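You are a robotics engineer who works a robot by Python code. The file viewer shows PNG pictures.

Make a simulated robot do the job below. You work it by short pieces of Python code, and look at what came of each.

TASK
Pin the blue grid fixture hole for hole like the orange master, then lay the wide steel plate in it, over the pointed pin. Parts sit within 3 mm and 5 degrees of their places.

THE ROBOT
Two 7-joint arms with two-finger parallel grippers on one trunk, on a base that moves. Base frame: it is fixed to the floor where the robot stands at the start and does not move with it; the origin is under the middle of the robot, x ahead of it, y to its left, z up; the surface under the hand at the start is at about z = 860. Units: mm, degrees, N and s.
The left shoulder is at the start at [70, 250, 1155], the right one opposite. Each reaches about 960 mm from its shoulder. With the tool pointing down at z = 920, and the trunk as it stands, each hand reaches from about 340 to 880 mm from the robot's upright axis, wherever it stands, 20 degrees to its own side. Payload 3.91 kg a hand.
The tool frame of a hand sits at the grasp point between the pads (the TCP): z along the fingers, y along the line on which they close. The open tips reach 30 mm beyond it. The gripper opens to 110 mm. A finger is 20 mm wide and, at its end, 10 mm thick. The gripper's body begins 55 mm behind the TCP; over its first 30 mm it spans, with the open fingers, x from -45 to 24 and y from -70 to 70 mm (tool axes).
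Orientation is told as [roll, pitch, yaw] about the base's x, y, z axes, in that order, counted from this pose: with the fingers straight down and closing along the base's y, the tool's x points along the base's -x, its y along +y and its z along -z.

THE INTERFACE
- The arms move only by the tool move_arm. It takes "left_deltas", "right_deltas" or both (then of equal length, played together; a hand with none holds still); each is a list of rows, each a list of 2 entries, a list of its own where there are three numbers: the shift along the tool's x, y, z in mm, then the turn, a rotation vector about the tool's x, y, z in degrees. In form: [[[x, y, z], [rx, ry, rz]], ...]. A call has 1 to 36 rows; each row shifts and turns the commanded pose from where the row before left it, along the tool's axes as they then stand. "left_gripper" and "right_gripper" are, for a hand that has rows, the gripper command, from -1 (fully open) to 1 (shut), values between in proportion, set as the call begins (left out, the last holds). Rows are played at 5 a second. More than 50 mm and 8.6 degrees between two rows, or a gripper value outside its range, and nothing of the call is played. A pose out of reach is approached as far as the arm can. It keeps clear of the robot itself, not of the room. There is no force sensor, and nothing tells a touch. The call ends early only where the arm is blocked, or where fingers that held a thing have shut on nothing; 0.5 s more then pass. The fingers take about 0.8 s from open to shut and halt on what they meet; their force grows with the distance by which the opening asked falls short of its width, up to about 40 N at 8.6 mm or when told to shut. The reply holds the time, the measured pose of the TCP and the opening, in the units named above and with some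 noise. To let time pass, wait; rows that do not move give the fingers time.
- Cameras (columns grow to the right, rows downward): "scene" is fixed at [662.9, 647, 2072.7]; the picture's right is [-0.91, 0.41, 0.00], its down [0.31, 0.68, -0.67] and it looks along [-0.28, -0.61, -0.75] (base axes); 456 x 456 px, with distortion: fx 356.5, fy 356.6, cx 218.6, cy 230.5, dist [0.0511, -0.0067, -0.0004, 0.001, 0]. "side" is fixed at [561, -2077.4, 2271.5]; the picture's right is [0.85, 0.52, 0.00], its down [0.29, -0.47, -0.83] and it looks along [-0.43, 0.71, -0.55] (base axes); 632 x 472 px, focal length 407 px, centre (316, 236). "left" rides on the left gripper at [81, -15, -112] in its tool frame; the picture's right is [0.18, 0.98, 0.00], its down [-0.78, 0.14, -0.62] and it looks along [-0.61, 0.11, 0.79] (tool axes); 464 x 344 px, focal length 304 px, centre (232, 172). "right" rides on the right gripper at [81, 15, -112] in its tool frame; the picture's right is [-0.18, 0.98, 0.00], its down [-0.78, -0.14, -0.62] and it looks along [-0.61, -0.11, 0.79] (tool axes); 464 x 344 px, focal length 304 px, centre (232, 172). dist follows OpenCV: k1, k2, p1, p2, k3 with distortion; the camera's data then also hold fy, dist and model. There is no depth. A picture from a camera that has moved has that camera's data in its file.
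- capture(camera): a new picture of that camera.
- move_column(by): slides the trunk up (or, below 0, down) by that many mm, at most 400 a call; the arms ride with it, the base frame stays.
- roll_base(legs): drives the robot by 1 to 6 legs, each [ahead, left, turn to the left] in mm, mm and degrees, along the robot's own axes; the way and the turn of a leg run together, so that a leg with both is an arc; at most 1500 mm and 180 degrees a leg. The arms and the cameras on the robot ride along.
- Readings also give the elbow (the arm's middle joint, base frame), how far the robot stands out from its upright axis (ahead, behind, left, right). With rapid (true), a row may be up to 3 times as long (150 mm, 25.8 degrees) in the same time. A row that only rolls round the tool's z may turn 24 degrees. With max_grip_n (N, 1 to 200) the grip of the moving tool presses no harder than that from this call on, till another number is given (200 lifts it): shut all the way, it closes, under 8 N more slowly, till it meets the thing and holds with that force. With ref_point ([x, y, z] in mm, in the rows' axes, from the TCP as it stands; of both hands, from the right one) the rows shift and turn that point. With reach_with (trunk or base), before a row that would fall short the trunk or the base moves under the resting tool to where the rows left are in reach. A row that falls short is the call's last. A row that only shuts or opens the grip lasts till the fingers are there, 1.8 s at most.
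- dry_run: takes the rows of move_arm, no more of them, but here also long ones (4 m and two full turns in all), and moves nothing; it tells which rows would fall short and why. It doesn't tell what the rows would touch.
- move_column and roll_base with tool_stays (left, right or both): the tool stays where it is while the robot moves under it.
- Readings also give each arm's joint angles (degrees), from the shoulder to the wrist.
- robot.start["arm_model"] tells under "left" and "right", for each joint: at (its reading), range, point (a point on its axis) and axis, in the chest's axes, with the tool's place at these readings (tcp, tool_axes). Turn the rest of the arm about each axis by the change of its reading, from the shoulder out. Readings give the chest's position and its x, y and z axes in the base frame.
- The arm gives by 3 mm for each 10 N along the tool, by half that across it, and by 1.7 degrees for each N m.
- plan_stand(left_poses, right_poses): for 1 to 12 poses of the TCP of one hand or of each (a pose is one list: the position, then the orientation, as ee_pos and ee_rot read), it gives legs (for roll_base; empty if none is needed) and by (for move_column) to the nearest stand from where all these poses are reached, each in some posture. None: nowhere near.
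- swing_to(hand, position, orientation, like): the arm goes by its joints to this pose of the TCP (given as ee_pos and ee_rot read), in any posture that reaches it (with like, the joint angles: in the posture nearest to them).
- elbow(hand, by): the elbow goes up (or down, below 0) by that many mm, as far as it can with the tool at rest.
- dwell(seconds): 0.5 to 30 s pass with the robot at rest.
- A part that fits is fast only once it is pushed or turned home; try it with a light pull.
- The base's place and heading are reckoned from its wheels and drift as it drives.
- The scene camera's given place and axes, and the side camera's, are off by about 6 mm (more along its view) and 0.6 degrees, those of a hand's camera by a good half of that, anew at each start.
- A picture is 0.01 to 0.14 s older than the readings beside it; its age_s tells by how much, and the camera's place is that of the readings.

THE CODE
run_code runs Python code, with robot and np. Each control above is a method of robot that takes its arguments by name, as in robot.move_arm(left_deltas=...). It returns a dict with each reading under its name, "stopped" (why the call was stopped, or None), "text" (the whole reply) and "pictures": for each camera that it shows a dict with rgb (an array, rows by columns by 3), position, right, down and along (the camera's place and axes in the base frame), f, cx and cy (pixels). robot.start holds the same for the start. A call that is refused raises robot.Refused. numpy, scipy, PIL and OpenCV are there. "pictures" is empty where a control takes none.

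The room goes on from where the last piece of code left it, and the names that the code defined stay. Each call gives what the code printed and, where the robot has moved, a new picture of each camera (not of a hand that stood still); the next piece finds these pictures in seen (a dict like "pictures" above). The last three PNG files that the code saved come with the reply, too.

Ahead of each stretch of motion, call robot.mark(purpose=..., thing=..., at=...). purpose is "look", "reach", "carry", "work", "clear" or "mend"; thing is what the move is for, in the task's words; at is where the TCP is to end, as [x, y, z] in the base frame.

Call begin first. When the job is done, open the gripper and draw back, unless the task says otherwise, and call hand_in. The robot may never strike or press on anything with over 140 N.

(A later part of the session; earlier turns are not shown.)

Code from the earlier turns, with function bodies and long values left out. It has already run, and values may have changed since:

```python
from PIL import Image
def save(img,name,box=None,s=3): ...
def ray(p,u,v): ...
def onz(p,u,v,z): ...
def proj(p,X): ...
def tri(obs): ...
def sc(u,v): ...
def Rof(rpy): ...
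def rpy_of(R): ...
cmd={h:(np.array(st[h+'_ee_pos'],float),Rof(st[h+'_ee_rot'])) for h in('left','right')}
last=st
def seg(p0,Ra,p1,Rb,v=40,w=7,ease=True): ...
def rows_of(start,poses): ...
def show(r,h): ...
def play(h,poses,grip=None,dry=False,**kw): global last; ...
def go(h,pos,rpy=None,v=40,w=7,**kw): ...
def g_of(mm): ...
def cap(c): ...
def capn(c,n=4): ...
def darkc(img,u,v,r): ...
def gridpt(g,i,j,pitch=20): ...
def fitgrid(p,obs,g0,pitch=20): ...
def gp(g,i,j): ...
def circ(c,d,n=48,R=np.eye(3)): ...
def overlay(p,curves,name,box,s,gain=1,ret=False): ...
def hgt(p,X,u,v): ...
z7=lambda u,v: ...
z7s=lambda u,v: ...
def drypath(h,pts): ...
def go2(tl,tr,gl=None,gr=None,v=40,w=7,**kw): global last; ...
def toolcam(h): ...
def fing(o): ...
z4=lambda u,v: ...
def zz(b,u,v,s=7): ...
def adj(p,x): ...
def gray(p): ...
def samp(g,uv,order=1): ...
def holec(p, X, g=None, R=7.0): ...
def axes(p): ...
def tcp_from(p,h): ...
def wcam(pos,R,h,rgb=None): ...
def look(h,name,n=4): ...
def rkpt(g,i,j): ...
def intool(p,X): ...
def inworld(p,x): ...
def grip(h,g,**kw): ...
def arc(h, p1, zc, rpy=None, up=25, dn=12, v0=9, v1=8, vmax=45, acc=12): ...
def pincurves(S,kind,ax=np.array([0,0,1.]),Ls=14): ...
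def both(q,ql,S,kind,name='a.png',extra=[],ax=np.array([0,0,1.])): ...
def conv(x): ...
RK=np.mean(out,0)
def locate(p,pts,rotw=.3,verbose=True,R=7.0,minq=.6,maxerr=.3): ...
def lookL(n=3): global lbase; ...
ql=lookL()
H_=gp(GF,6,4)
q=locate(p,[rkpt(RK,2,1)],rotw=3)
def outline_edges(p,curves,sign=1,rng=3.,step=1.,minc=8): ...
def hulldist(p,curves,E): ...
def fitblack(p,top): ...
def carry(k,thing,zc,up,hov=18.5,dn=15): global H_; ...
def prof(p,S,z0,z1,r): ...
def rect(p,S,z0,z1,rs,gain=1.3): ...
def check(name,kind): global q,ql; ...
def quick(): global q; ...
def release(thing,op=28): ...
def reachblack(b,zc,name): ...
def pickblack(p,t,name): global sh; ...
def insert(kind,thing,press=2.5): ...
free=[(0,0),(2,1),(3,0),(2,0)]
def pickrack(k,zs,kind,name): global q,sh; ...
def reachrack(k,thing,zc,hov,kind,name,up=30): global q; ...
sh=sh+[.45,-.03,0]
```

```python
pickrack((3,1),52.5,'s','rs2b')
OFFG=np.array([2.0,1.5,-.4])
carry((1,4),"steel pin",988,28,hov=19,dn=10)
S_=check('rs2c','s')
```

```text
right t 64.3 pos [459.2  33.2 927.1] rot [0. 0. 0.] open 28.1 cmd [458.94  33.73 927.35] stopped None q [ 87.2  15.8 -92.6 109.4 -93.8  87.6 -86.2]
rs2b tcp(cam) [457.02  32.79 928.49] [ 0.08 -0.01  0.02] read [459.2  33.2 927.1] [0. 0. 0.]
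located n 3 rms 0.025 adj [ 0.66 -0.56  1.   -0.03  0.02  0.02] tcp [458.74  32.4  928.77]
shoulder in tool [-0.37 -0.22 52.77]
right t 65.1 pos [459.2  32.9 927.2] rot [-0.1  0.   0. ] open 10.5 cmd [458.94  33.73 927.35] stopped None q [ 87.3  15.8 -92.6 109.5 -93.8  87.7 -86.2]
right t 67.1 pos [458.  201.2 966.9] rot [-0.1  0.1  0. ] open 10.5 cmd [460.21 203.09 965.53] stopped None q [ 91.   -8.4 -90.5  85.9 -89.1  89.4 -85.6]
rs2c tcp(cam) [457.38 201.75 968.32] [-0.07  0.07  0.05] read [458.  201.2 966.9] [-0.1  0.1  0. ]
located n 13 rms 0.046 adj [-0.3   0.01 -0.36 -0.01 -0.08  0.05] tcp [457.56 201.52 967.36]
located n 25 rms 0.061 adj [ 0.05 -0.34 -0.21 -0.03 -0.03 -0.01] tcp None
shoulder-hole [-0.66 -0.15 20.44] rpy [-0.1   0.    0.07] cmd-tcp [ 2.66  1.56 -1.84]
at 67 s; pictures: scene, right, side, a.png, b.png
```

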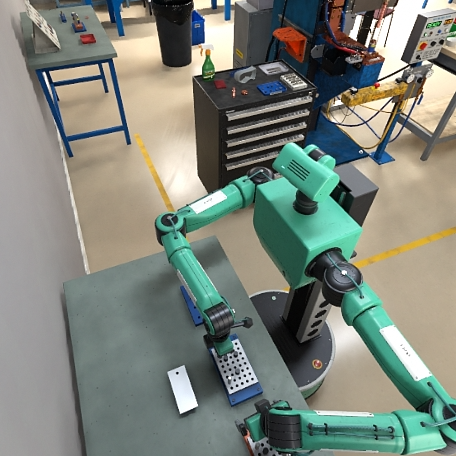

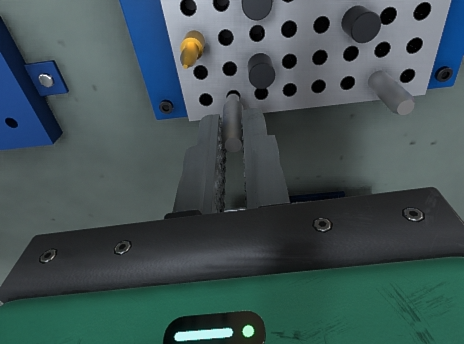

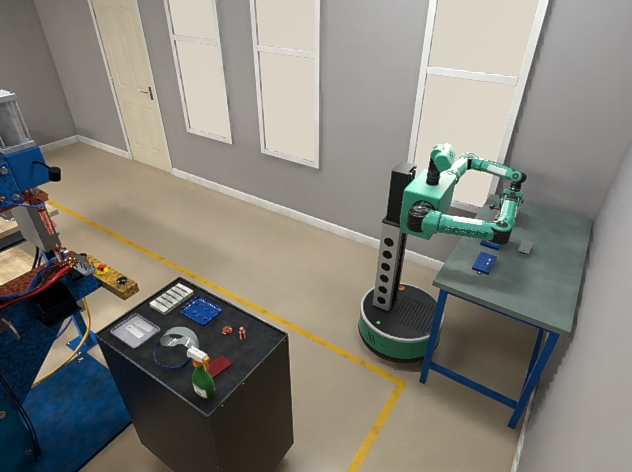

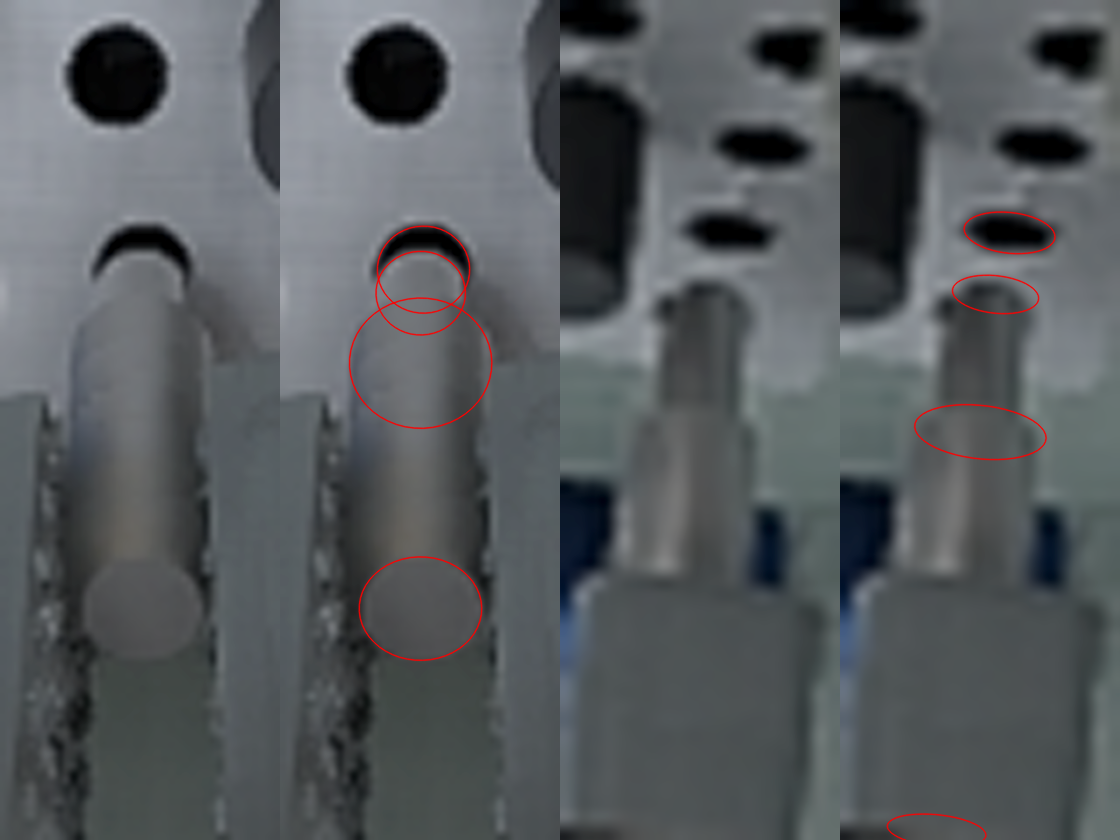

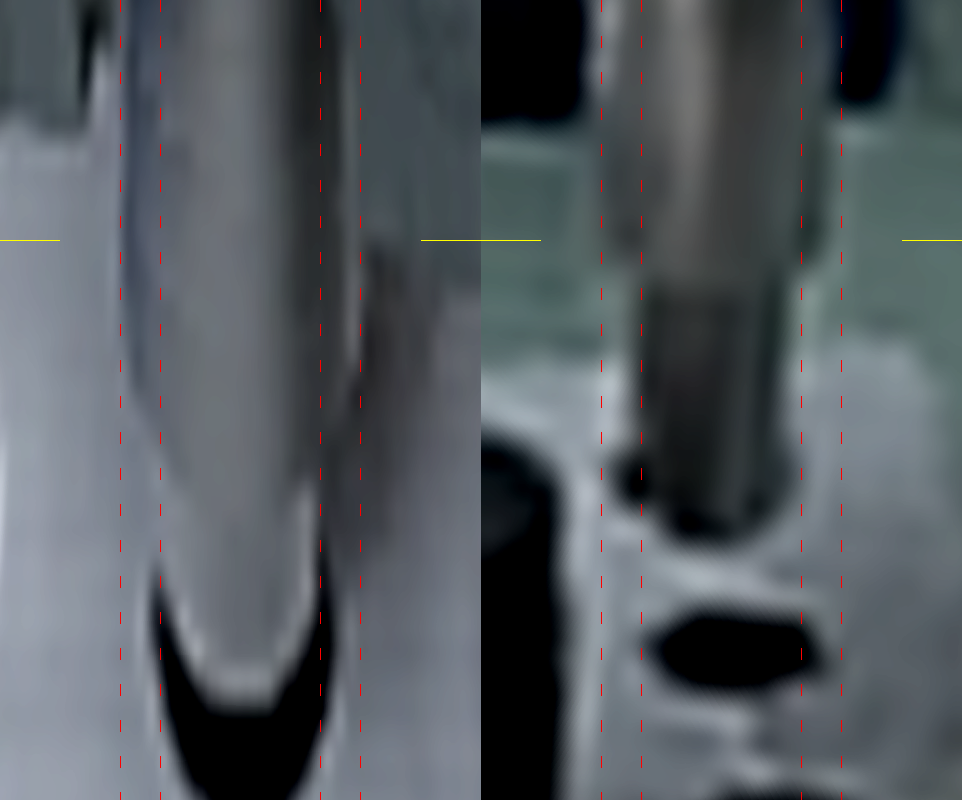

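```python
sh=sh+[.4,0,0]
if insert('s',"steel pin",2.5):
    release("steel pin",28)
    Image.open('a.png').save('c.png')
    reachrack((1,1),"steel pin",990,74,'s','rs3',up=22)
```

```text
right t 67.5 pos [458.6 201.4 965.7] rot [-0.1  0.1  0. ] open 10.5 cmd [461.11 203.21 964.03] stopped None q [ 90.9  -8.4 -90.6  85.8 -89.2  89.3 -85.8]
r34 tcp(cam) [457.09 202.12 966.21] [-0.08  0.   -0.01] read [458.6 201.4 965.7] [-0.1  0.1  0. ]
  n 12 shoulder-hole [ 0.25 -0.24 19.45] cmd-tcp [ 2.35  1.72 -2.35]
right t 68.8 pos [459.3 202.8 955. ] rot [-0.1  0.   0. ] open 10.5 cmd [460.81 203.4  954.58] stopped None q [ 90.2  -8.5 -91.3  85.7 -89.9  88.6 -85.8]
r35 tcp(cam) [458.   201.63 956.29] [-0.1   0.1  -0.06] read [459.3 202.8 955. ] [-0.1  0.   0. ]
  n 12 shoulder-hole [0.22 0.02 9.3 ] cmd-tcp [ 2.03  1.68 -1.65]
right t 69.8 pos [459.7 201.3 945.9] rot [-0.1  0.1  0. ] open 10.5 cmd [460.71 203.4  942.77] stopped None q [ 89.4  -8.6 -92.   85.4 -90.5  88.  -86. ]
r36 tcp(cam) [458.5  201.65 945.48] [-0.08  0.1  -0.  ] read [459.7 201.3 945.9] [-0.1  0.1  0. ]
located n 12 rms 0.061 adj [-0.04  0.29  1.12 -0.05 -0.01  0.04] tcp [459.08 201.73 946.83]
located n 24 rms 0.049 adj [-0.46  0.06  0.28  0.01  0.03  0.01] tcp None
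shoulder-hole [ 0.38  0.02 -0.1 ] rpy [-0.14  0.09  0.04] cmd-tcp [ 1.63  1.67 -4.06]
true grip point [ 0.42 -0.17 52.67]
right t 70.6 pos [458.7 201.8 944.4] rot [-0.1  0.3  0. ] open 28.4 cmd [460.71 203.4  944.77] stopped None q [ 89.4  -8.6 -92.1  85.5 -90.5  87.9 -85.9]
right t 73.2 pos [454.7 -56.  949.3] rot [-0.1  0.3  0. ] open 28.4 cmd [456.78 -54.31 949.01] stopped None q [ 88.4  29.2 -90.7 118.6 -91.9  89.4 -90.5]
rs3 tcp(cam) [454.58 -55.76 949.9 ] [-0.09  0.15 -0.05] read [454.7 -56.  949.3] [-0.1  0.3  0. ]
located n 3 rms 0.009 adj [ 0.35 -0.75 -0.14  0.   -0.   -0.  ] tcp [455.   -56.62 949.46]
[ -0.02   0.91 -73.46]
at 73 s; pictures: scene, right, side, b.png, c.png, a.png
```

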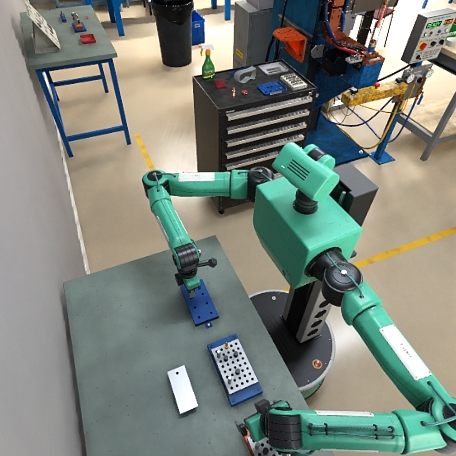

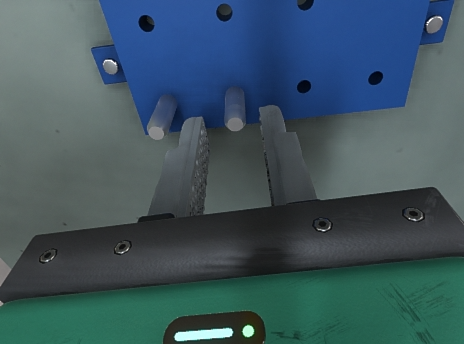

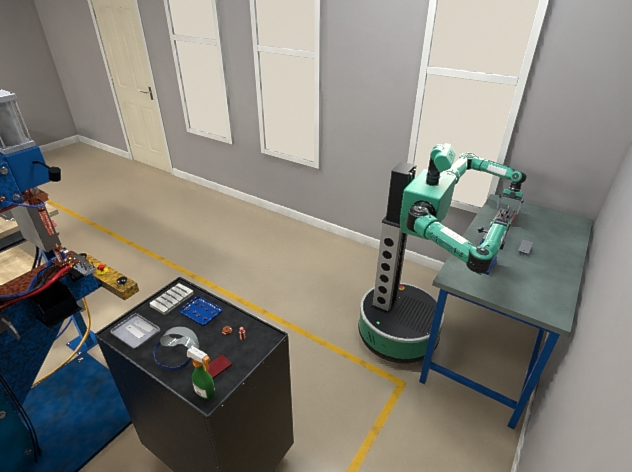

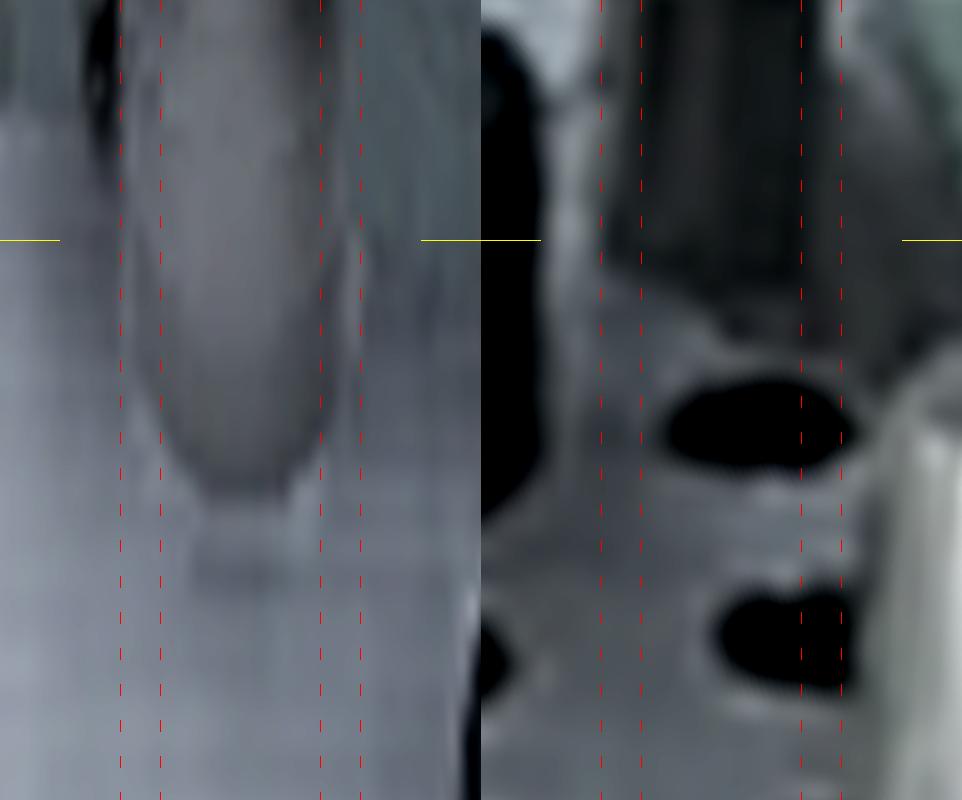

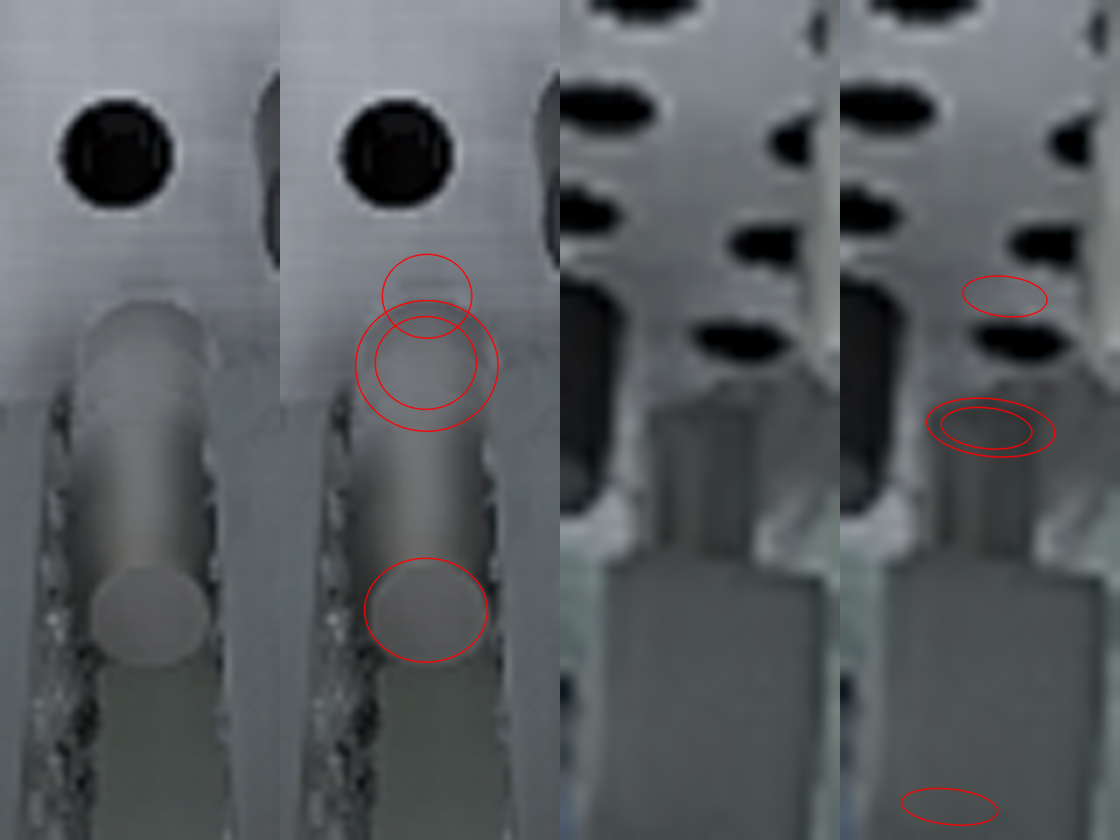

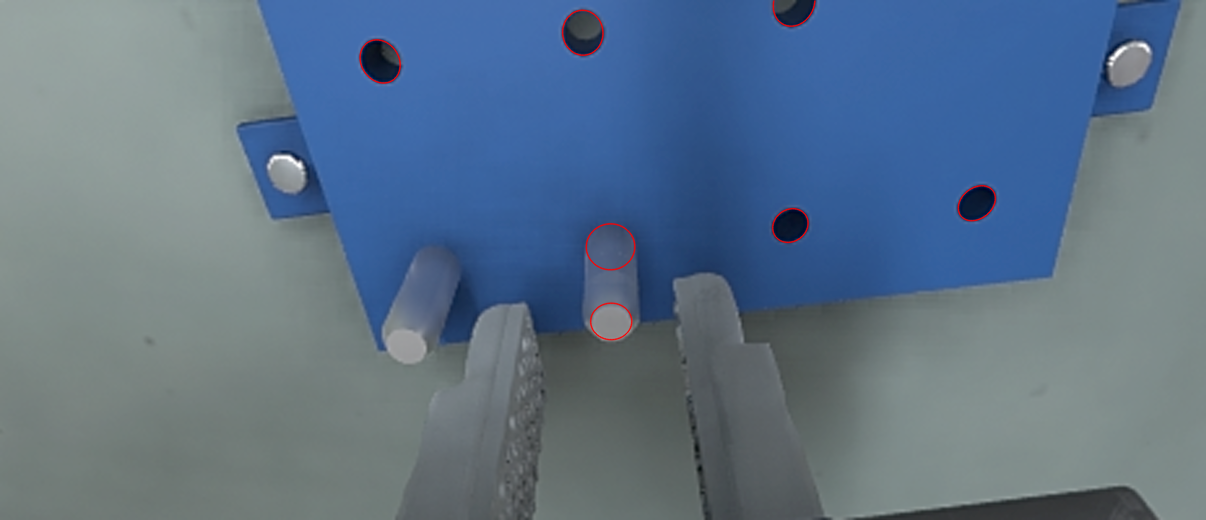

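```python
pickrack((1,1),52.5,'s','rs3b')
OFFG=np.array([2.2,1.6,-1.0])
carry((4,0),"steel pin",1015,35,hov=19,dn=15)
S_=check('rs3c','s')
```

```text
right t 74.1 pos [454.5 -55.1 928.1] rot [-0.2  0.3  0. ] open 28.4 cmd [456.77 -53.2  928.05] stopped None q [ 87.3  28.8 -92.9 118.3 -94.   87.5 -90.4]
rs3b tcp(cam) [454.65 -54.66 929.14] [-0.07  0.34  0.06] read [454.5 -55.1 928.1] [-0.2  0.3  0. ]
located n 3 rms 0.038 adj [ 0.14  0.14  0.69 -0.02  0.   -0.06] tcp [454.7  -54.87 929.31]
shoulder in tool [-0.58 -0.69 53.31]
right t 74.7 pos [454.1 -55.2 928.4] rot [0.2 0.1 0. ] open 10.4 cmd [456.77 -53.2  928.05] stopped None q [ 87.3  29.  -92.8 118.5 -94.2  87.3 -90.3]
right t 77.8 pos [388.7 261.5 964.1] rot [0.  0.1 0. ] open 10.4 cmd [390.75 260.43 965.47] stopped None q [ 92.3 -17.8 -91.5  84.6 -87.7  87.9 -77.6]
rs3c tcp(cam) [385.98 259.82 965.18] [-0.    0.16 -0.06] read [388.7 261.5 964.1] [0.  0.1 0. ]
located n 18 rms 0.046 adj [ 0.21 -0.28  1.29  0.05 -0.12  0.08] tcp [387.79 260.6  966.08]
located n 17 rms 0.079 adj [ 0.34  0.98  0.04  0.02  0.   -0.02] tcp None
shoulder-hole [-0.77  1.83 18.61] rpy [0.05 0.01 0.05] cmd-tcp [ 2.96 -0.17 -0.61]
at 78 s; pictures: scene, right, side, a.png, b.png
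```

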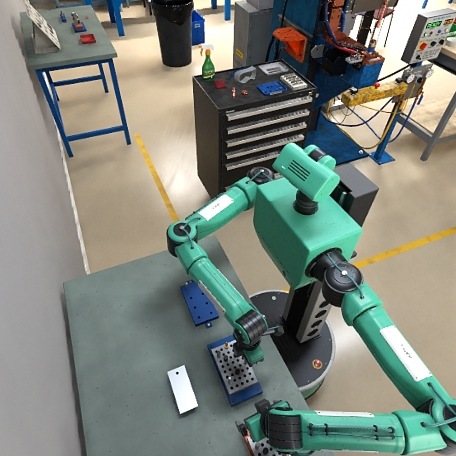

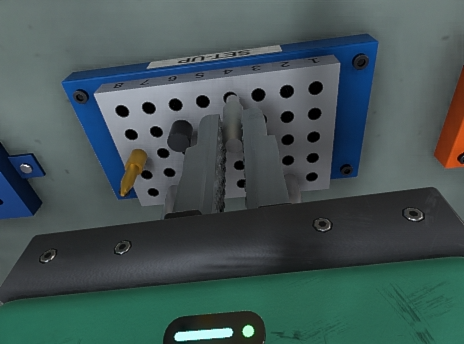

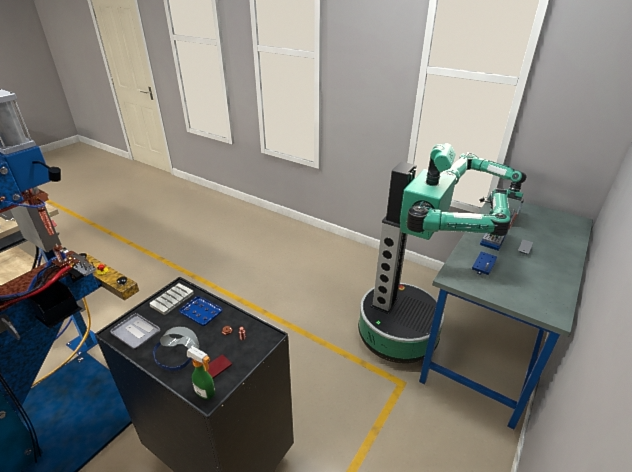

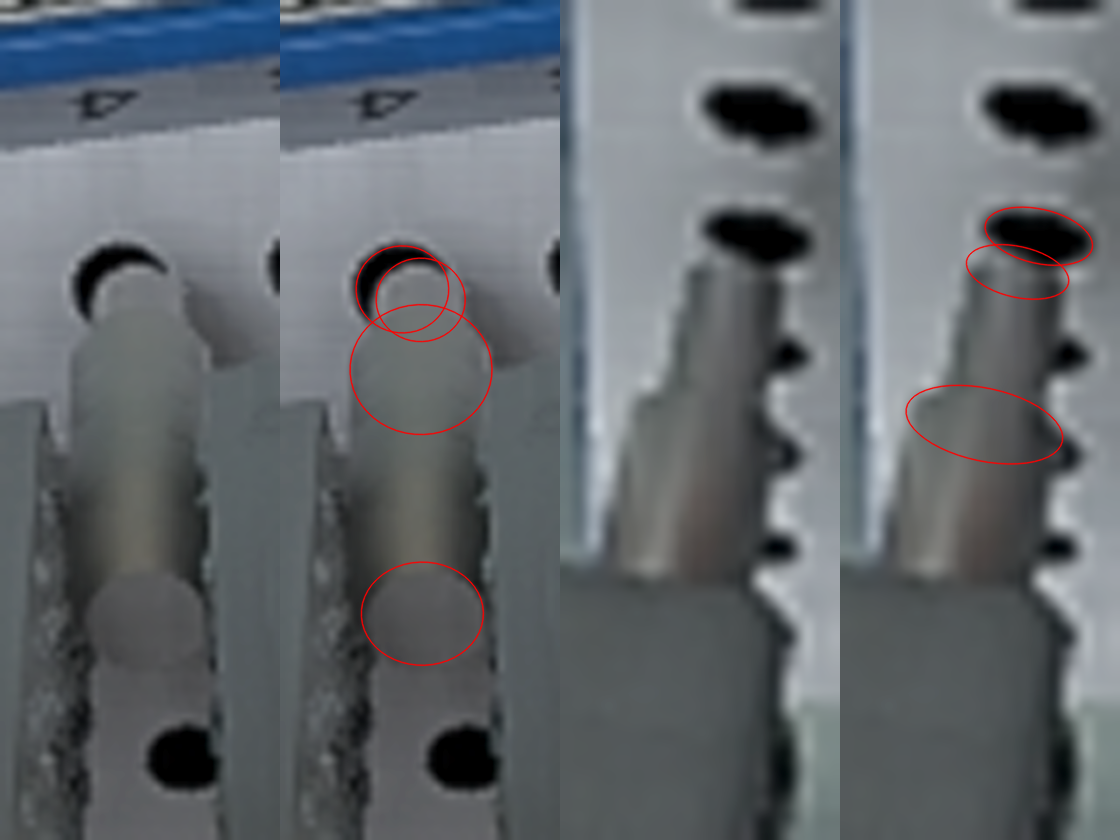

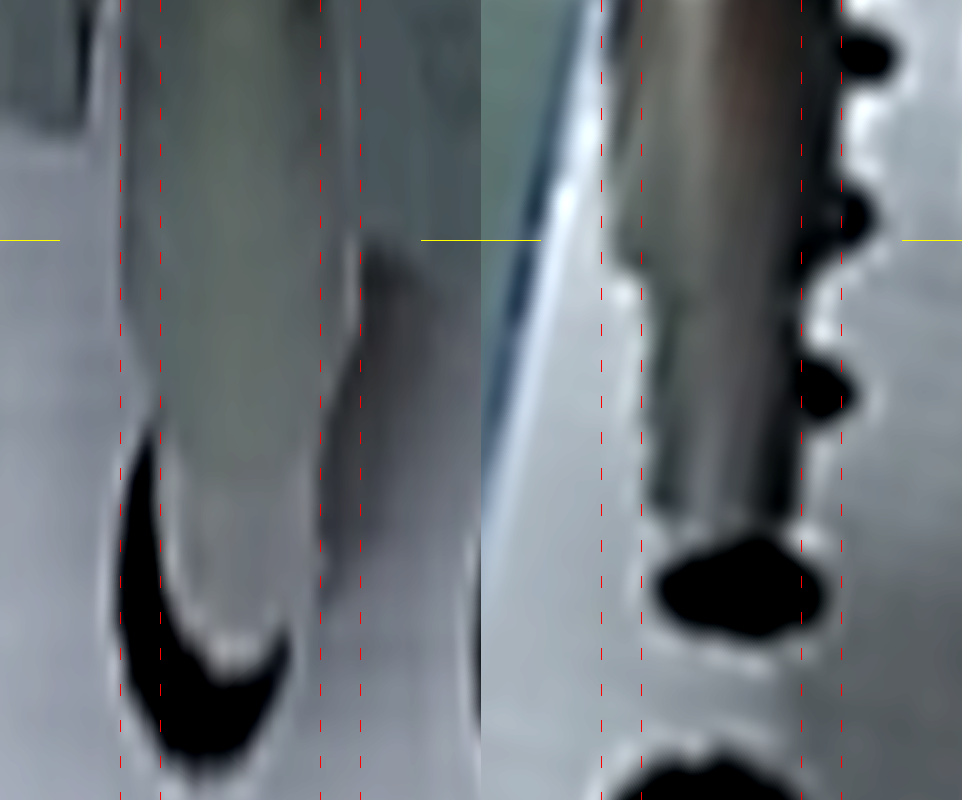

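```python
sh=sh+[-.05,-.05,-.3]
if insert('s',"steel pin",2.5):
    release("steel pin",28)
    Image.open('a.png').save('c.png')
    reachrack((0,1),"steel pin",995,74,'s','rs4',up=24)
```

```text
right t 78.4 pos [389.  259.  965.3] rot [0.  0.1 0.1] open 10.4 cmd [391.37 258.92 963.97] stopped None q [ 92.2 -17.5 -91.6  84.8 -87.8  87.8 -77.7]
r37 tcp(cam) [389.41 259.04 964.9 ] [-0.01  0.14 -0.04] read [389.  259.  965.3] [0.  0.1 0.1]
  n 18 shoulder-hole [ 0.88 -0.36 17.72] cmd-tcp [ 1.9   0.47 -0.92]
right t 79.0 pos [389.6 257.6 962.9] rot [0.  0.1 0.1] open 10.4 cmd [390.61 259.23 962.47] stopped None q [ 92.1 -17.5 -91.7  84.8 -87.9  87.7 -77.7]
r38 tcp(cam) [388.06 260.08 963.88] [ 0.01  0.22 -0.03] read [389.6 257.6 962.9] [0.  0.1 0.1]
  n 18 shoulder-hole [ 0.73 -0.44 16.57] cmd-tcp [ 1.35  0.84 -1.28]
right t 79.3 pos [389.3 259.5 962. ] rot [0.  0.1 0. ] open 10.4 cmd [389.99 259.61 961.89] stopped None q [ 92.  -17.6 -91.8  84.7 -87.9  87.6 -77.7]
r39 tcp(cam) [389.09 259.57 962.11] [-0.01  0.14 -0.15] read [389.3 259.5 962. ] [0.  0.1 0. ]
  n 17 shoulder-hole [ 0.47 -0.09 15.49] cmd-tcp [ 0.97  0.85 -0.77]
right t 80.3 pos [388.3 259.3 957. ] rot [0.1 0.1 0.1] open 10.4 cmd [389.51 259.68 956.4 ] stopped None q [ 91.7 -17.5 -92.2  84.9 -88.3  87.2 -77.6]
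r40 tcp(cam) [388.89 260.21 959.1 ] [ 0.08  0.05 -0.03] read [388.3 259.3 957. ] [0.1 0.1 0.1]
  n 17 shoulder-hole [-0.25 -0.18 11.32] cmd-tcp [ 1.2   1.14 -2.09]
NOT ENTERING
chk tcp(cam) [388.89 260.21 959.1 ] [ 0.08  0.05 -0.03] read [388.3 259.3 957. ] [0.1 0.1 0.1]
located n 17 rms 0.036 adj [-0.33 -1.42  0.43  0.08 -0.02  0.04] tcp [388.31 258.54 958.49]
located n 17 rms 0.074 adj [ 0.1   0.03 -0.06  0.   -0.01  0.  ] tcp None
shoulder-hole [-0.25 -0.18 11.32] rpy [0.17 0.06 0.08] cmd-tcp [ 1.2   1.14 -2.09]
at 80 s; pictures: scene, right, side, a.png, b.png
```

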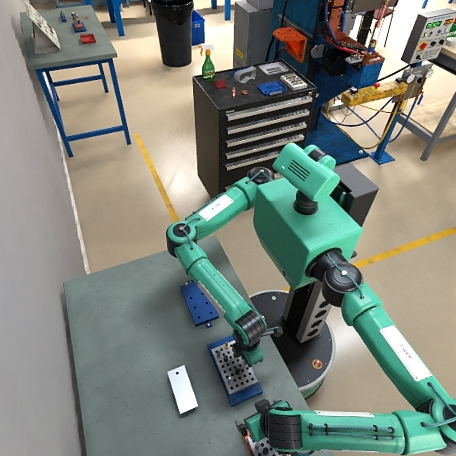

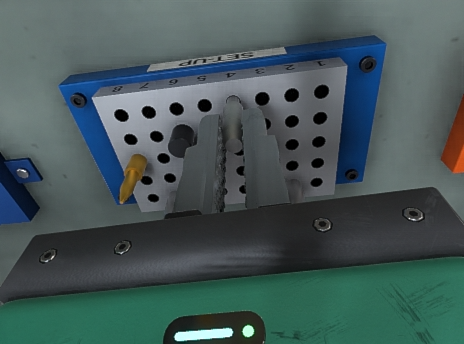

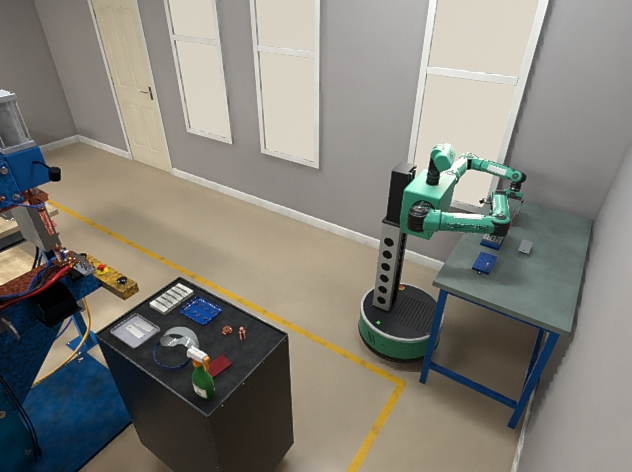

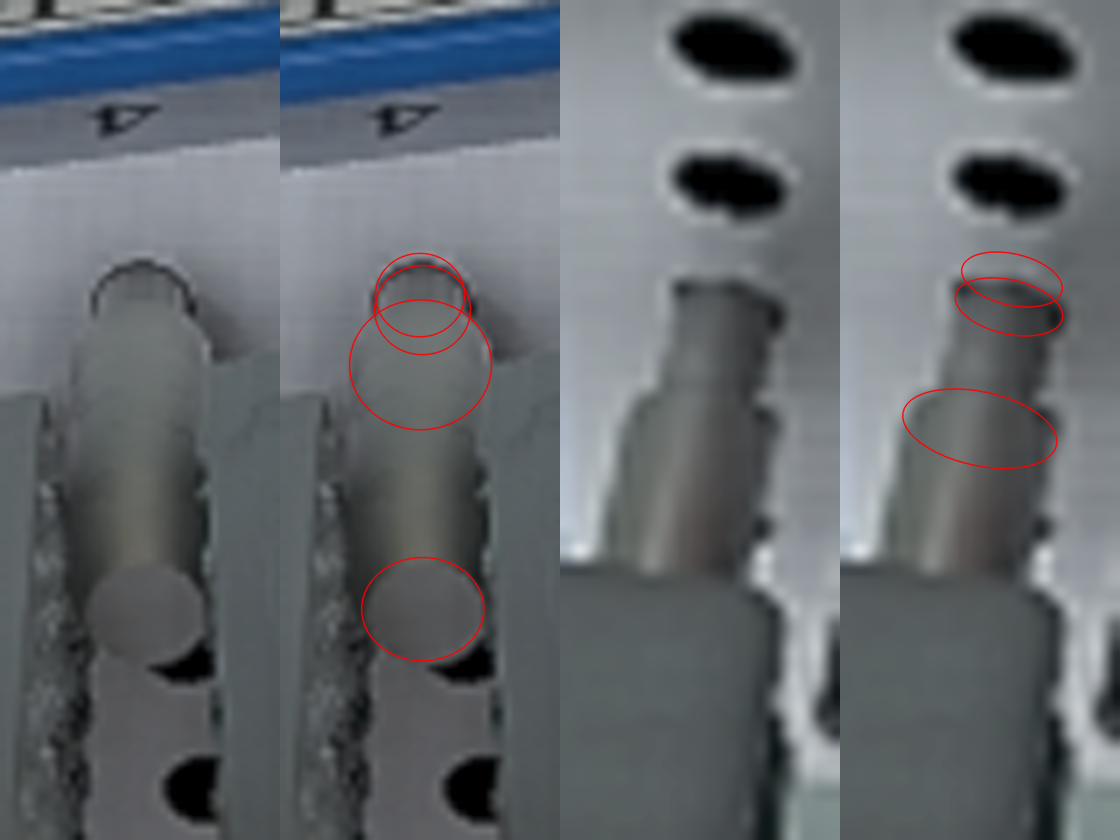

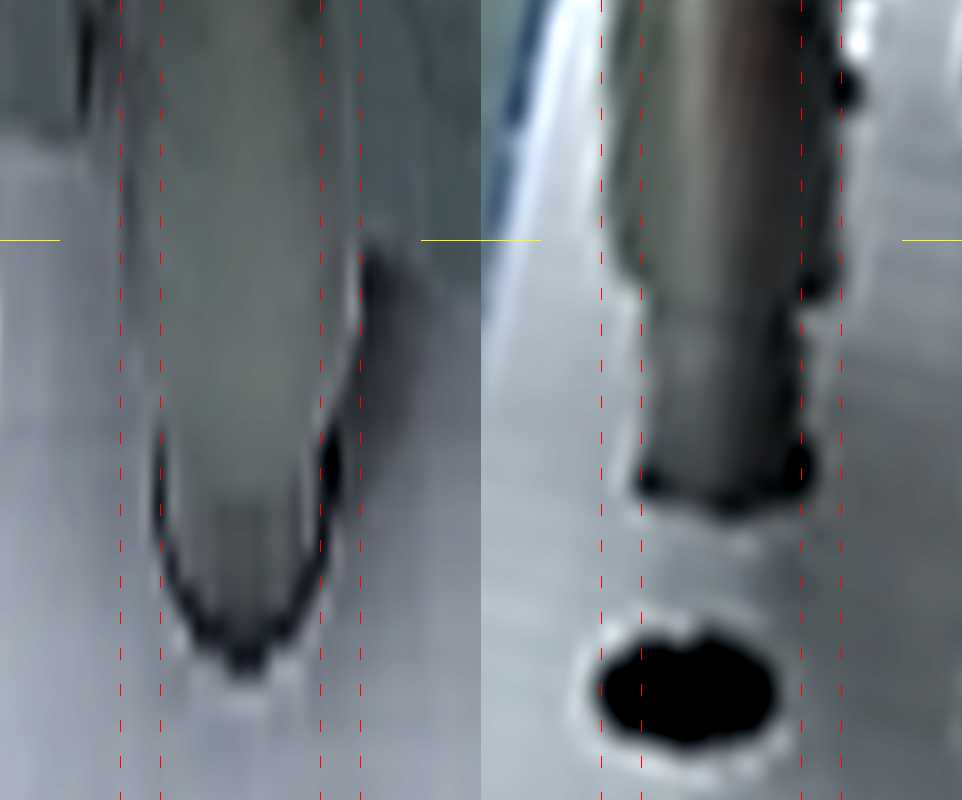

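```python
go('right',cmd['right'][0]+[.1,.1,-13.2],v=5)
S_=check('rs3d','s')
if (S_-H_)[2]<1.:
    release("steel pin",28)
    Image.open('a.png').save('c.png')
    reachrack((0,1),"steel pin",995,74,'s','rs4',up=24)
```

```text
right t 81.3 pos [388.2 258.5 947.8] rot [0.2 0.  0. ] open 10.4 cmd [389.61 259.78 943.2 ] stopped None q [ 90.9 -17.5 -93.2  85.  -89.1  86.2 -77.5]
rs3d tcp(cam) [387.59 258.56 948.34] [ 0.29  0.06 -0.  ] read [388.2 258.5 947.8] [0.2 0.  0. ]
located n 16 rms 0.039 adj [ 0.16 -0.71 -0.31  0.14 -0.02  0.08] tcp [388.1  258.2  947.75]
located n 18 rms 0.081 adj [-0.58 -0.09  0.68  0.04 -0.05  0.  ] tcp None
shoulder-hole [-0.41 -0.32  0.58] rpy [0.39 0.01 0.07] cmd-tcp [ 1.51  1.58 -4.55]
right t 82.2 pos [388.1 257.8 945.1] rot [ 0.  -0.3 -0.1] open 28.3 cmd [389.61 259.78 945.2 ] stopped None q [ 91.  -17.6 -93.4  85.2 -89.3  86.3 -77.2]
right t 85.4 pos [ 452.8 -100.4  950.3] rot [-0.2 -0.2  0. ] open 28.3 cmd [454.73 -98.26 949.01] stopped None q [ 90.3  36.  -92.4 122.3 -91.4  88.1 -93.7]
rs4 tcp(cam) [ 453.9  -100.6   950.23] [-0.1  -0.15  0.06] read [ 452.8 -100.4  950.3] [-0.2 -0.2  0. ]
located n 2 rms 0.027 adj [-0.24 -0.39 -0.16  0.02 -0.   -0.05] tcp [ 453.1  -100.92  950.1 ]
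[ -0.17   1.26 -74.09]
at 85 s; pictures: scene, right, side, b.png, c.png, a.png
```

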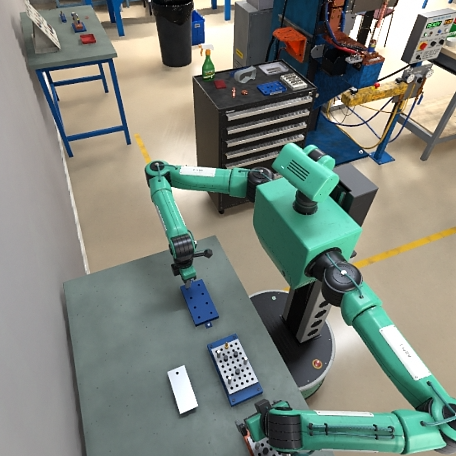

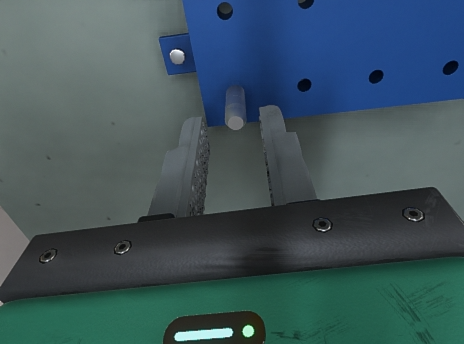

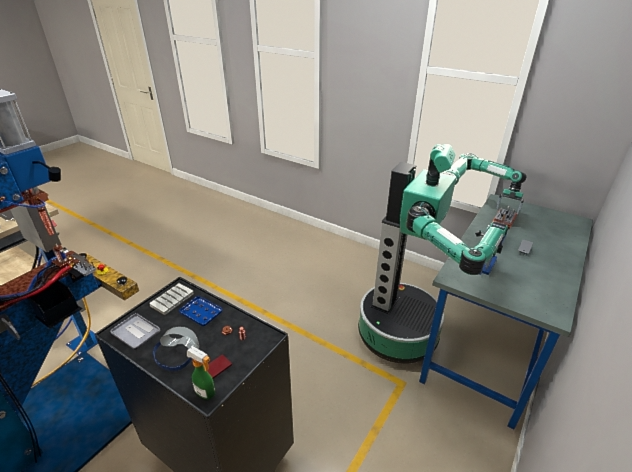

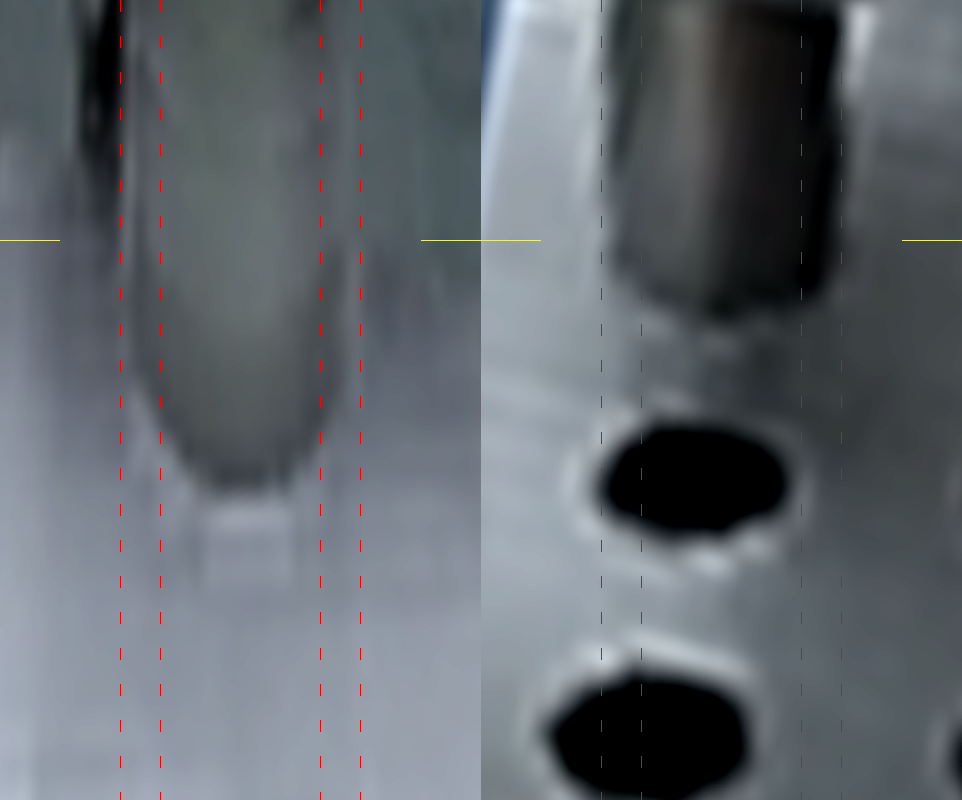

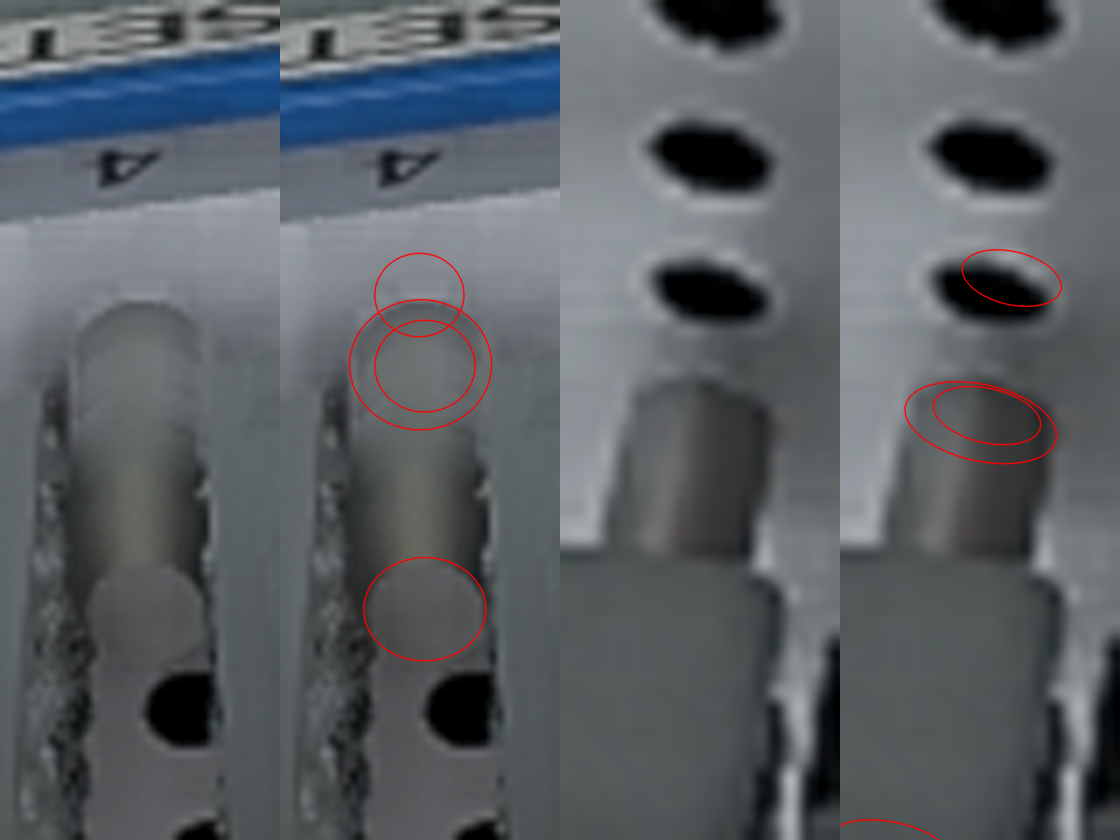

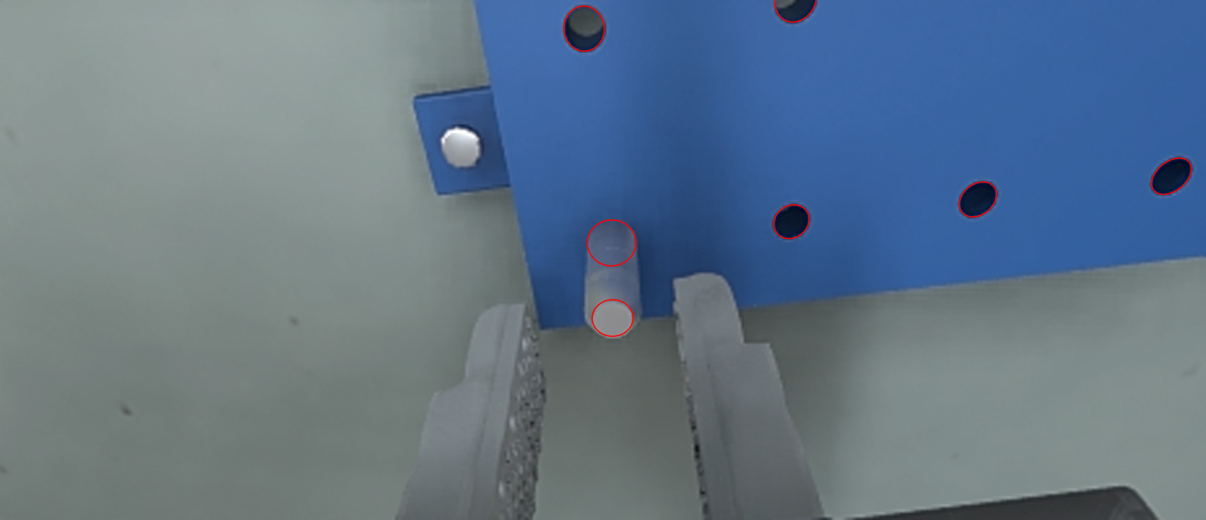

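```python
pickrack((0,1),52.5,'s','rs4b')
OFFG=np.array([2.4,1.0,-1.0])
carry((7,2),"steel pin",1020,30,hov=19,dn=15)
S_=check('rs4c','s')
```

```text
right t 86.3 pos [452.9 -98.9 928.8] rot [-0.2 -0.2  0. ] open 28.3 cmd [454.56 -96.81 927.41] stopped None q [ 88.4  35.7 -93.7 121.9 -93.9  86.8 -93.6]
rs4b tcp(cam) [453.93 -99.58 929.48] [-0.18 -0.23 -0.09] read [452.9 -98.9 928.8] [-0.2 -0.2  0. ]
located n 2 rms 0.003 adj [-0.17 -0.08 -0.14  0.   -0.   -0.01] tcp [453.24 -99.32 929.  ]
shoulder in tool [ 0.51 -0.17 53.  ]
right t 86.9 pos [453.  -98.7 928.7] rot [-0.2 -0.1  0. ] open 10.4 cmd [454.56 -96.81 927.41] stopped None q [ 88.4  35.6 -93.7 121.8 -93.9  86.9 -93.7]
right t 90.5 pos [ 428.5  300.7 1011.6] rot [-0.3 -0.1  0. ] open 10.4 cmd [430.48 312.12 965.15] stopped None q [ 96.5 -23.3 -88.8  70.  -84.2  90.9 -86.6]
rs4c tcp(cam) [ 427.68  300.78 1012.82] [-0.19 -0.19  0.03] read [ 428.5  300.7 1011.6] [-0.3 -0.1  0. ]
located n 23 rms 0.046 adj [ 0.74 -0.43  0.32 -0.07  0.08  0.04] tcp [ 428.69  300.23 1012.44]
located n 17 rms 0.059 adj [-1.13  0.05 -1.39 -0.23 -0.42  0.05] tcp None
shoulder-hole [  0.67 -11.18  65.29] rpy [-0.31 -0.07  0.06] cmd-tcp [  1.79  11.89 -47.29]
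at 91 s; pictures: scene, right, side, a.png, b.png
```

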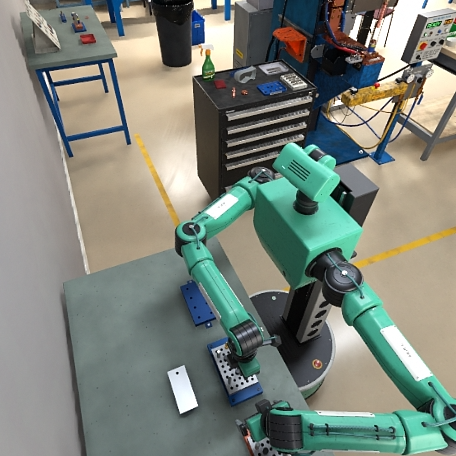

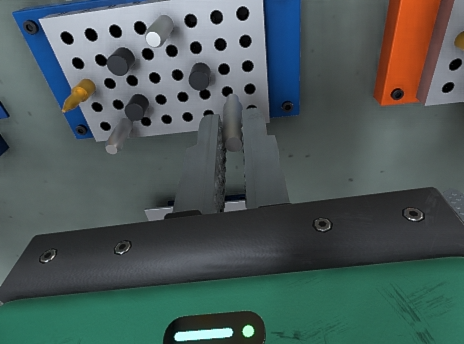

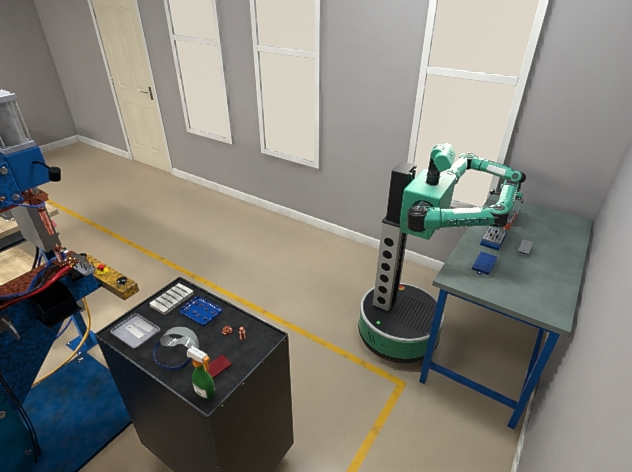

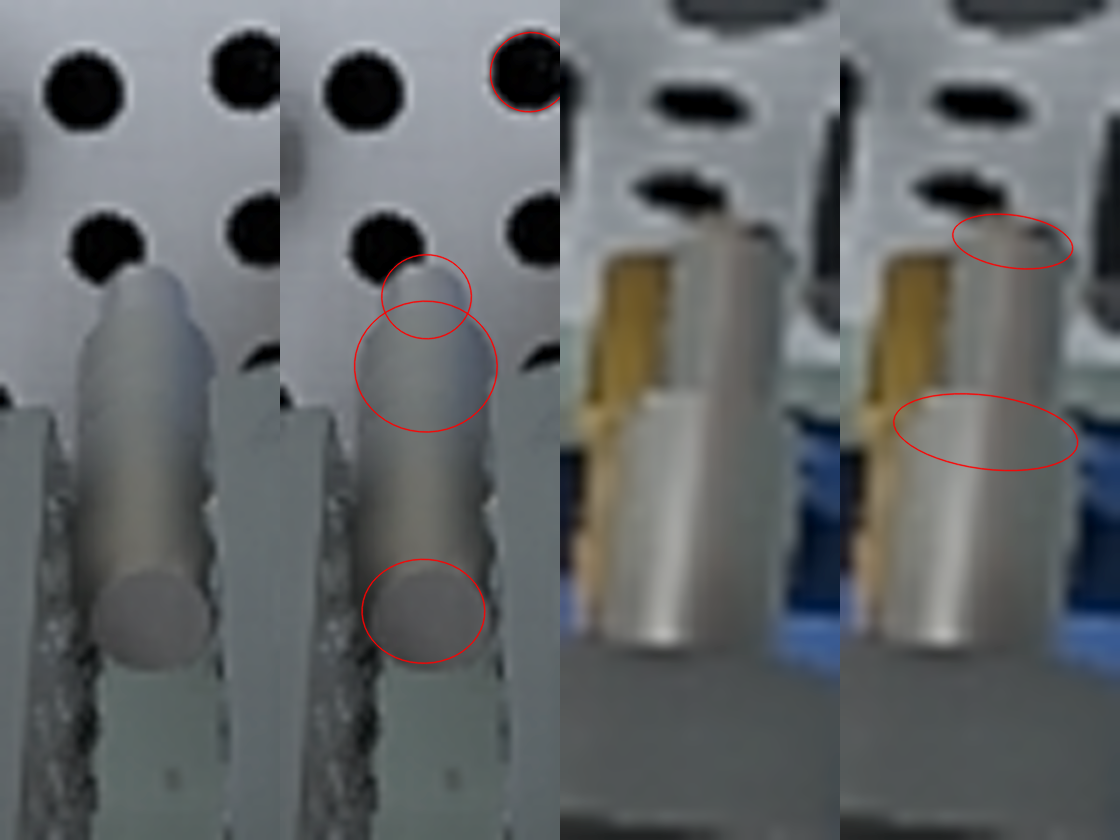

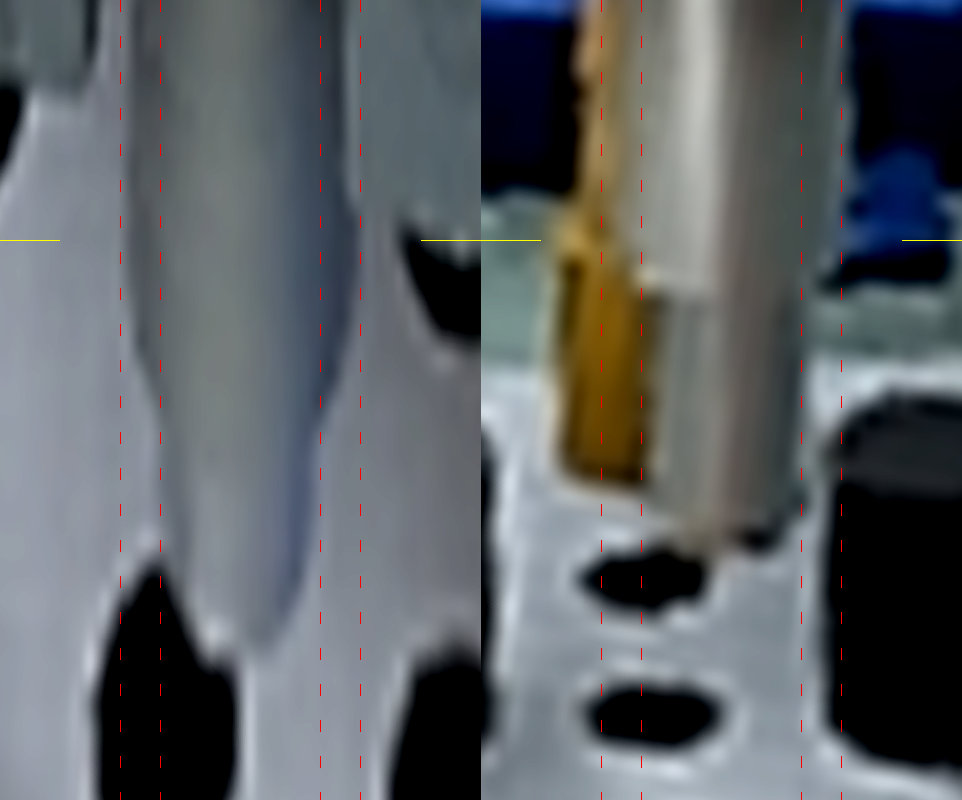

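```python
print(last['text'])
s_=capn('scene',3);save(s_['rgb'],'a.png',(200,300,330,456),6)
save(ql['rgb'],'b.png',None,2.4)
d_=capn('side',3);save(d_['rgb'],'c.png',(450,150,550,260),9)
```

```text
clock: 90.5
left_ee_pos: [443.9, 436.1, 1007.0]
left_ee_rot: [0.1, -25.2, -90.0]
left_opening: 109.9
left_joint angles: [80.4, 89.1, -76.2, 113.9, 114.2, -83.1, -65.7]
left_elbow: [96.7, 651.0, 1157.6]
right_ee_pos: [428.5, 300.7, 1011.6]
right_ee_rot: [-0.3, -0.1, 0.0]
right_opening: 10.4
right_joint angles: [96.5, -23.3, -88.8, 70.0, -84.2, 90.9, -86.6]
right_elbow: [425.6, -73.9, 1198.7]
right hand out of reach, approached as far as the arm can: row 14 (row 14: joint 2 at its end (1 is at the shoulder); short by 26.0 mm and 0.0 degrees)
right joints allow a turn about the tool's z of: [260.0, -80.0]
trunk travel left (down, up): [-590.0, 350.0]
robot x, y, heading: [6.7, 2.4, 0.0]
stands out: [513.0, 290.0, 722.0, 325.0]
chest position: [3.8, 3.7, 1154.9]
chest axes: [[1.0, 0.0001, -0.003], [-0.0001, 1.0, -0.0031], [0.003, 0.0031, 1.0]]
at 91 s; pictures: a.png, b.png, c.png
```

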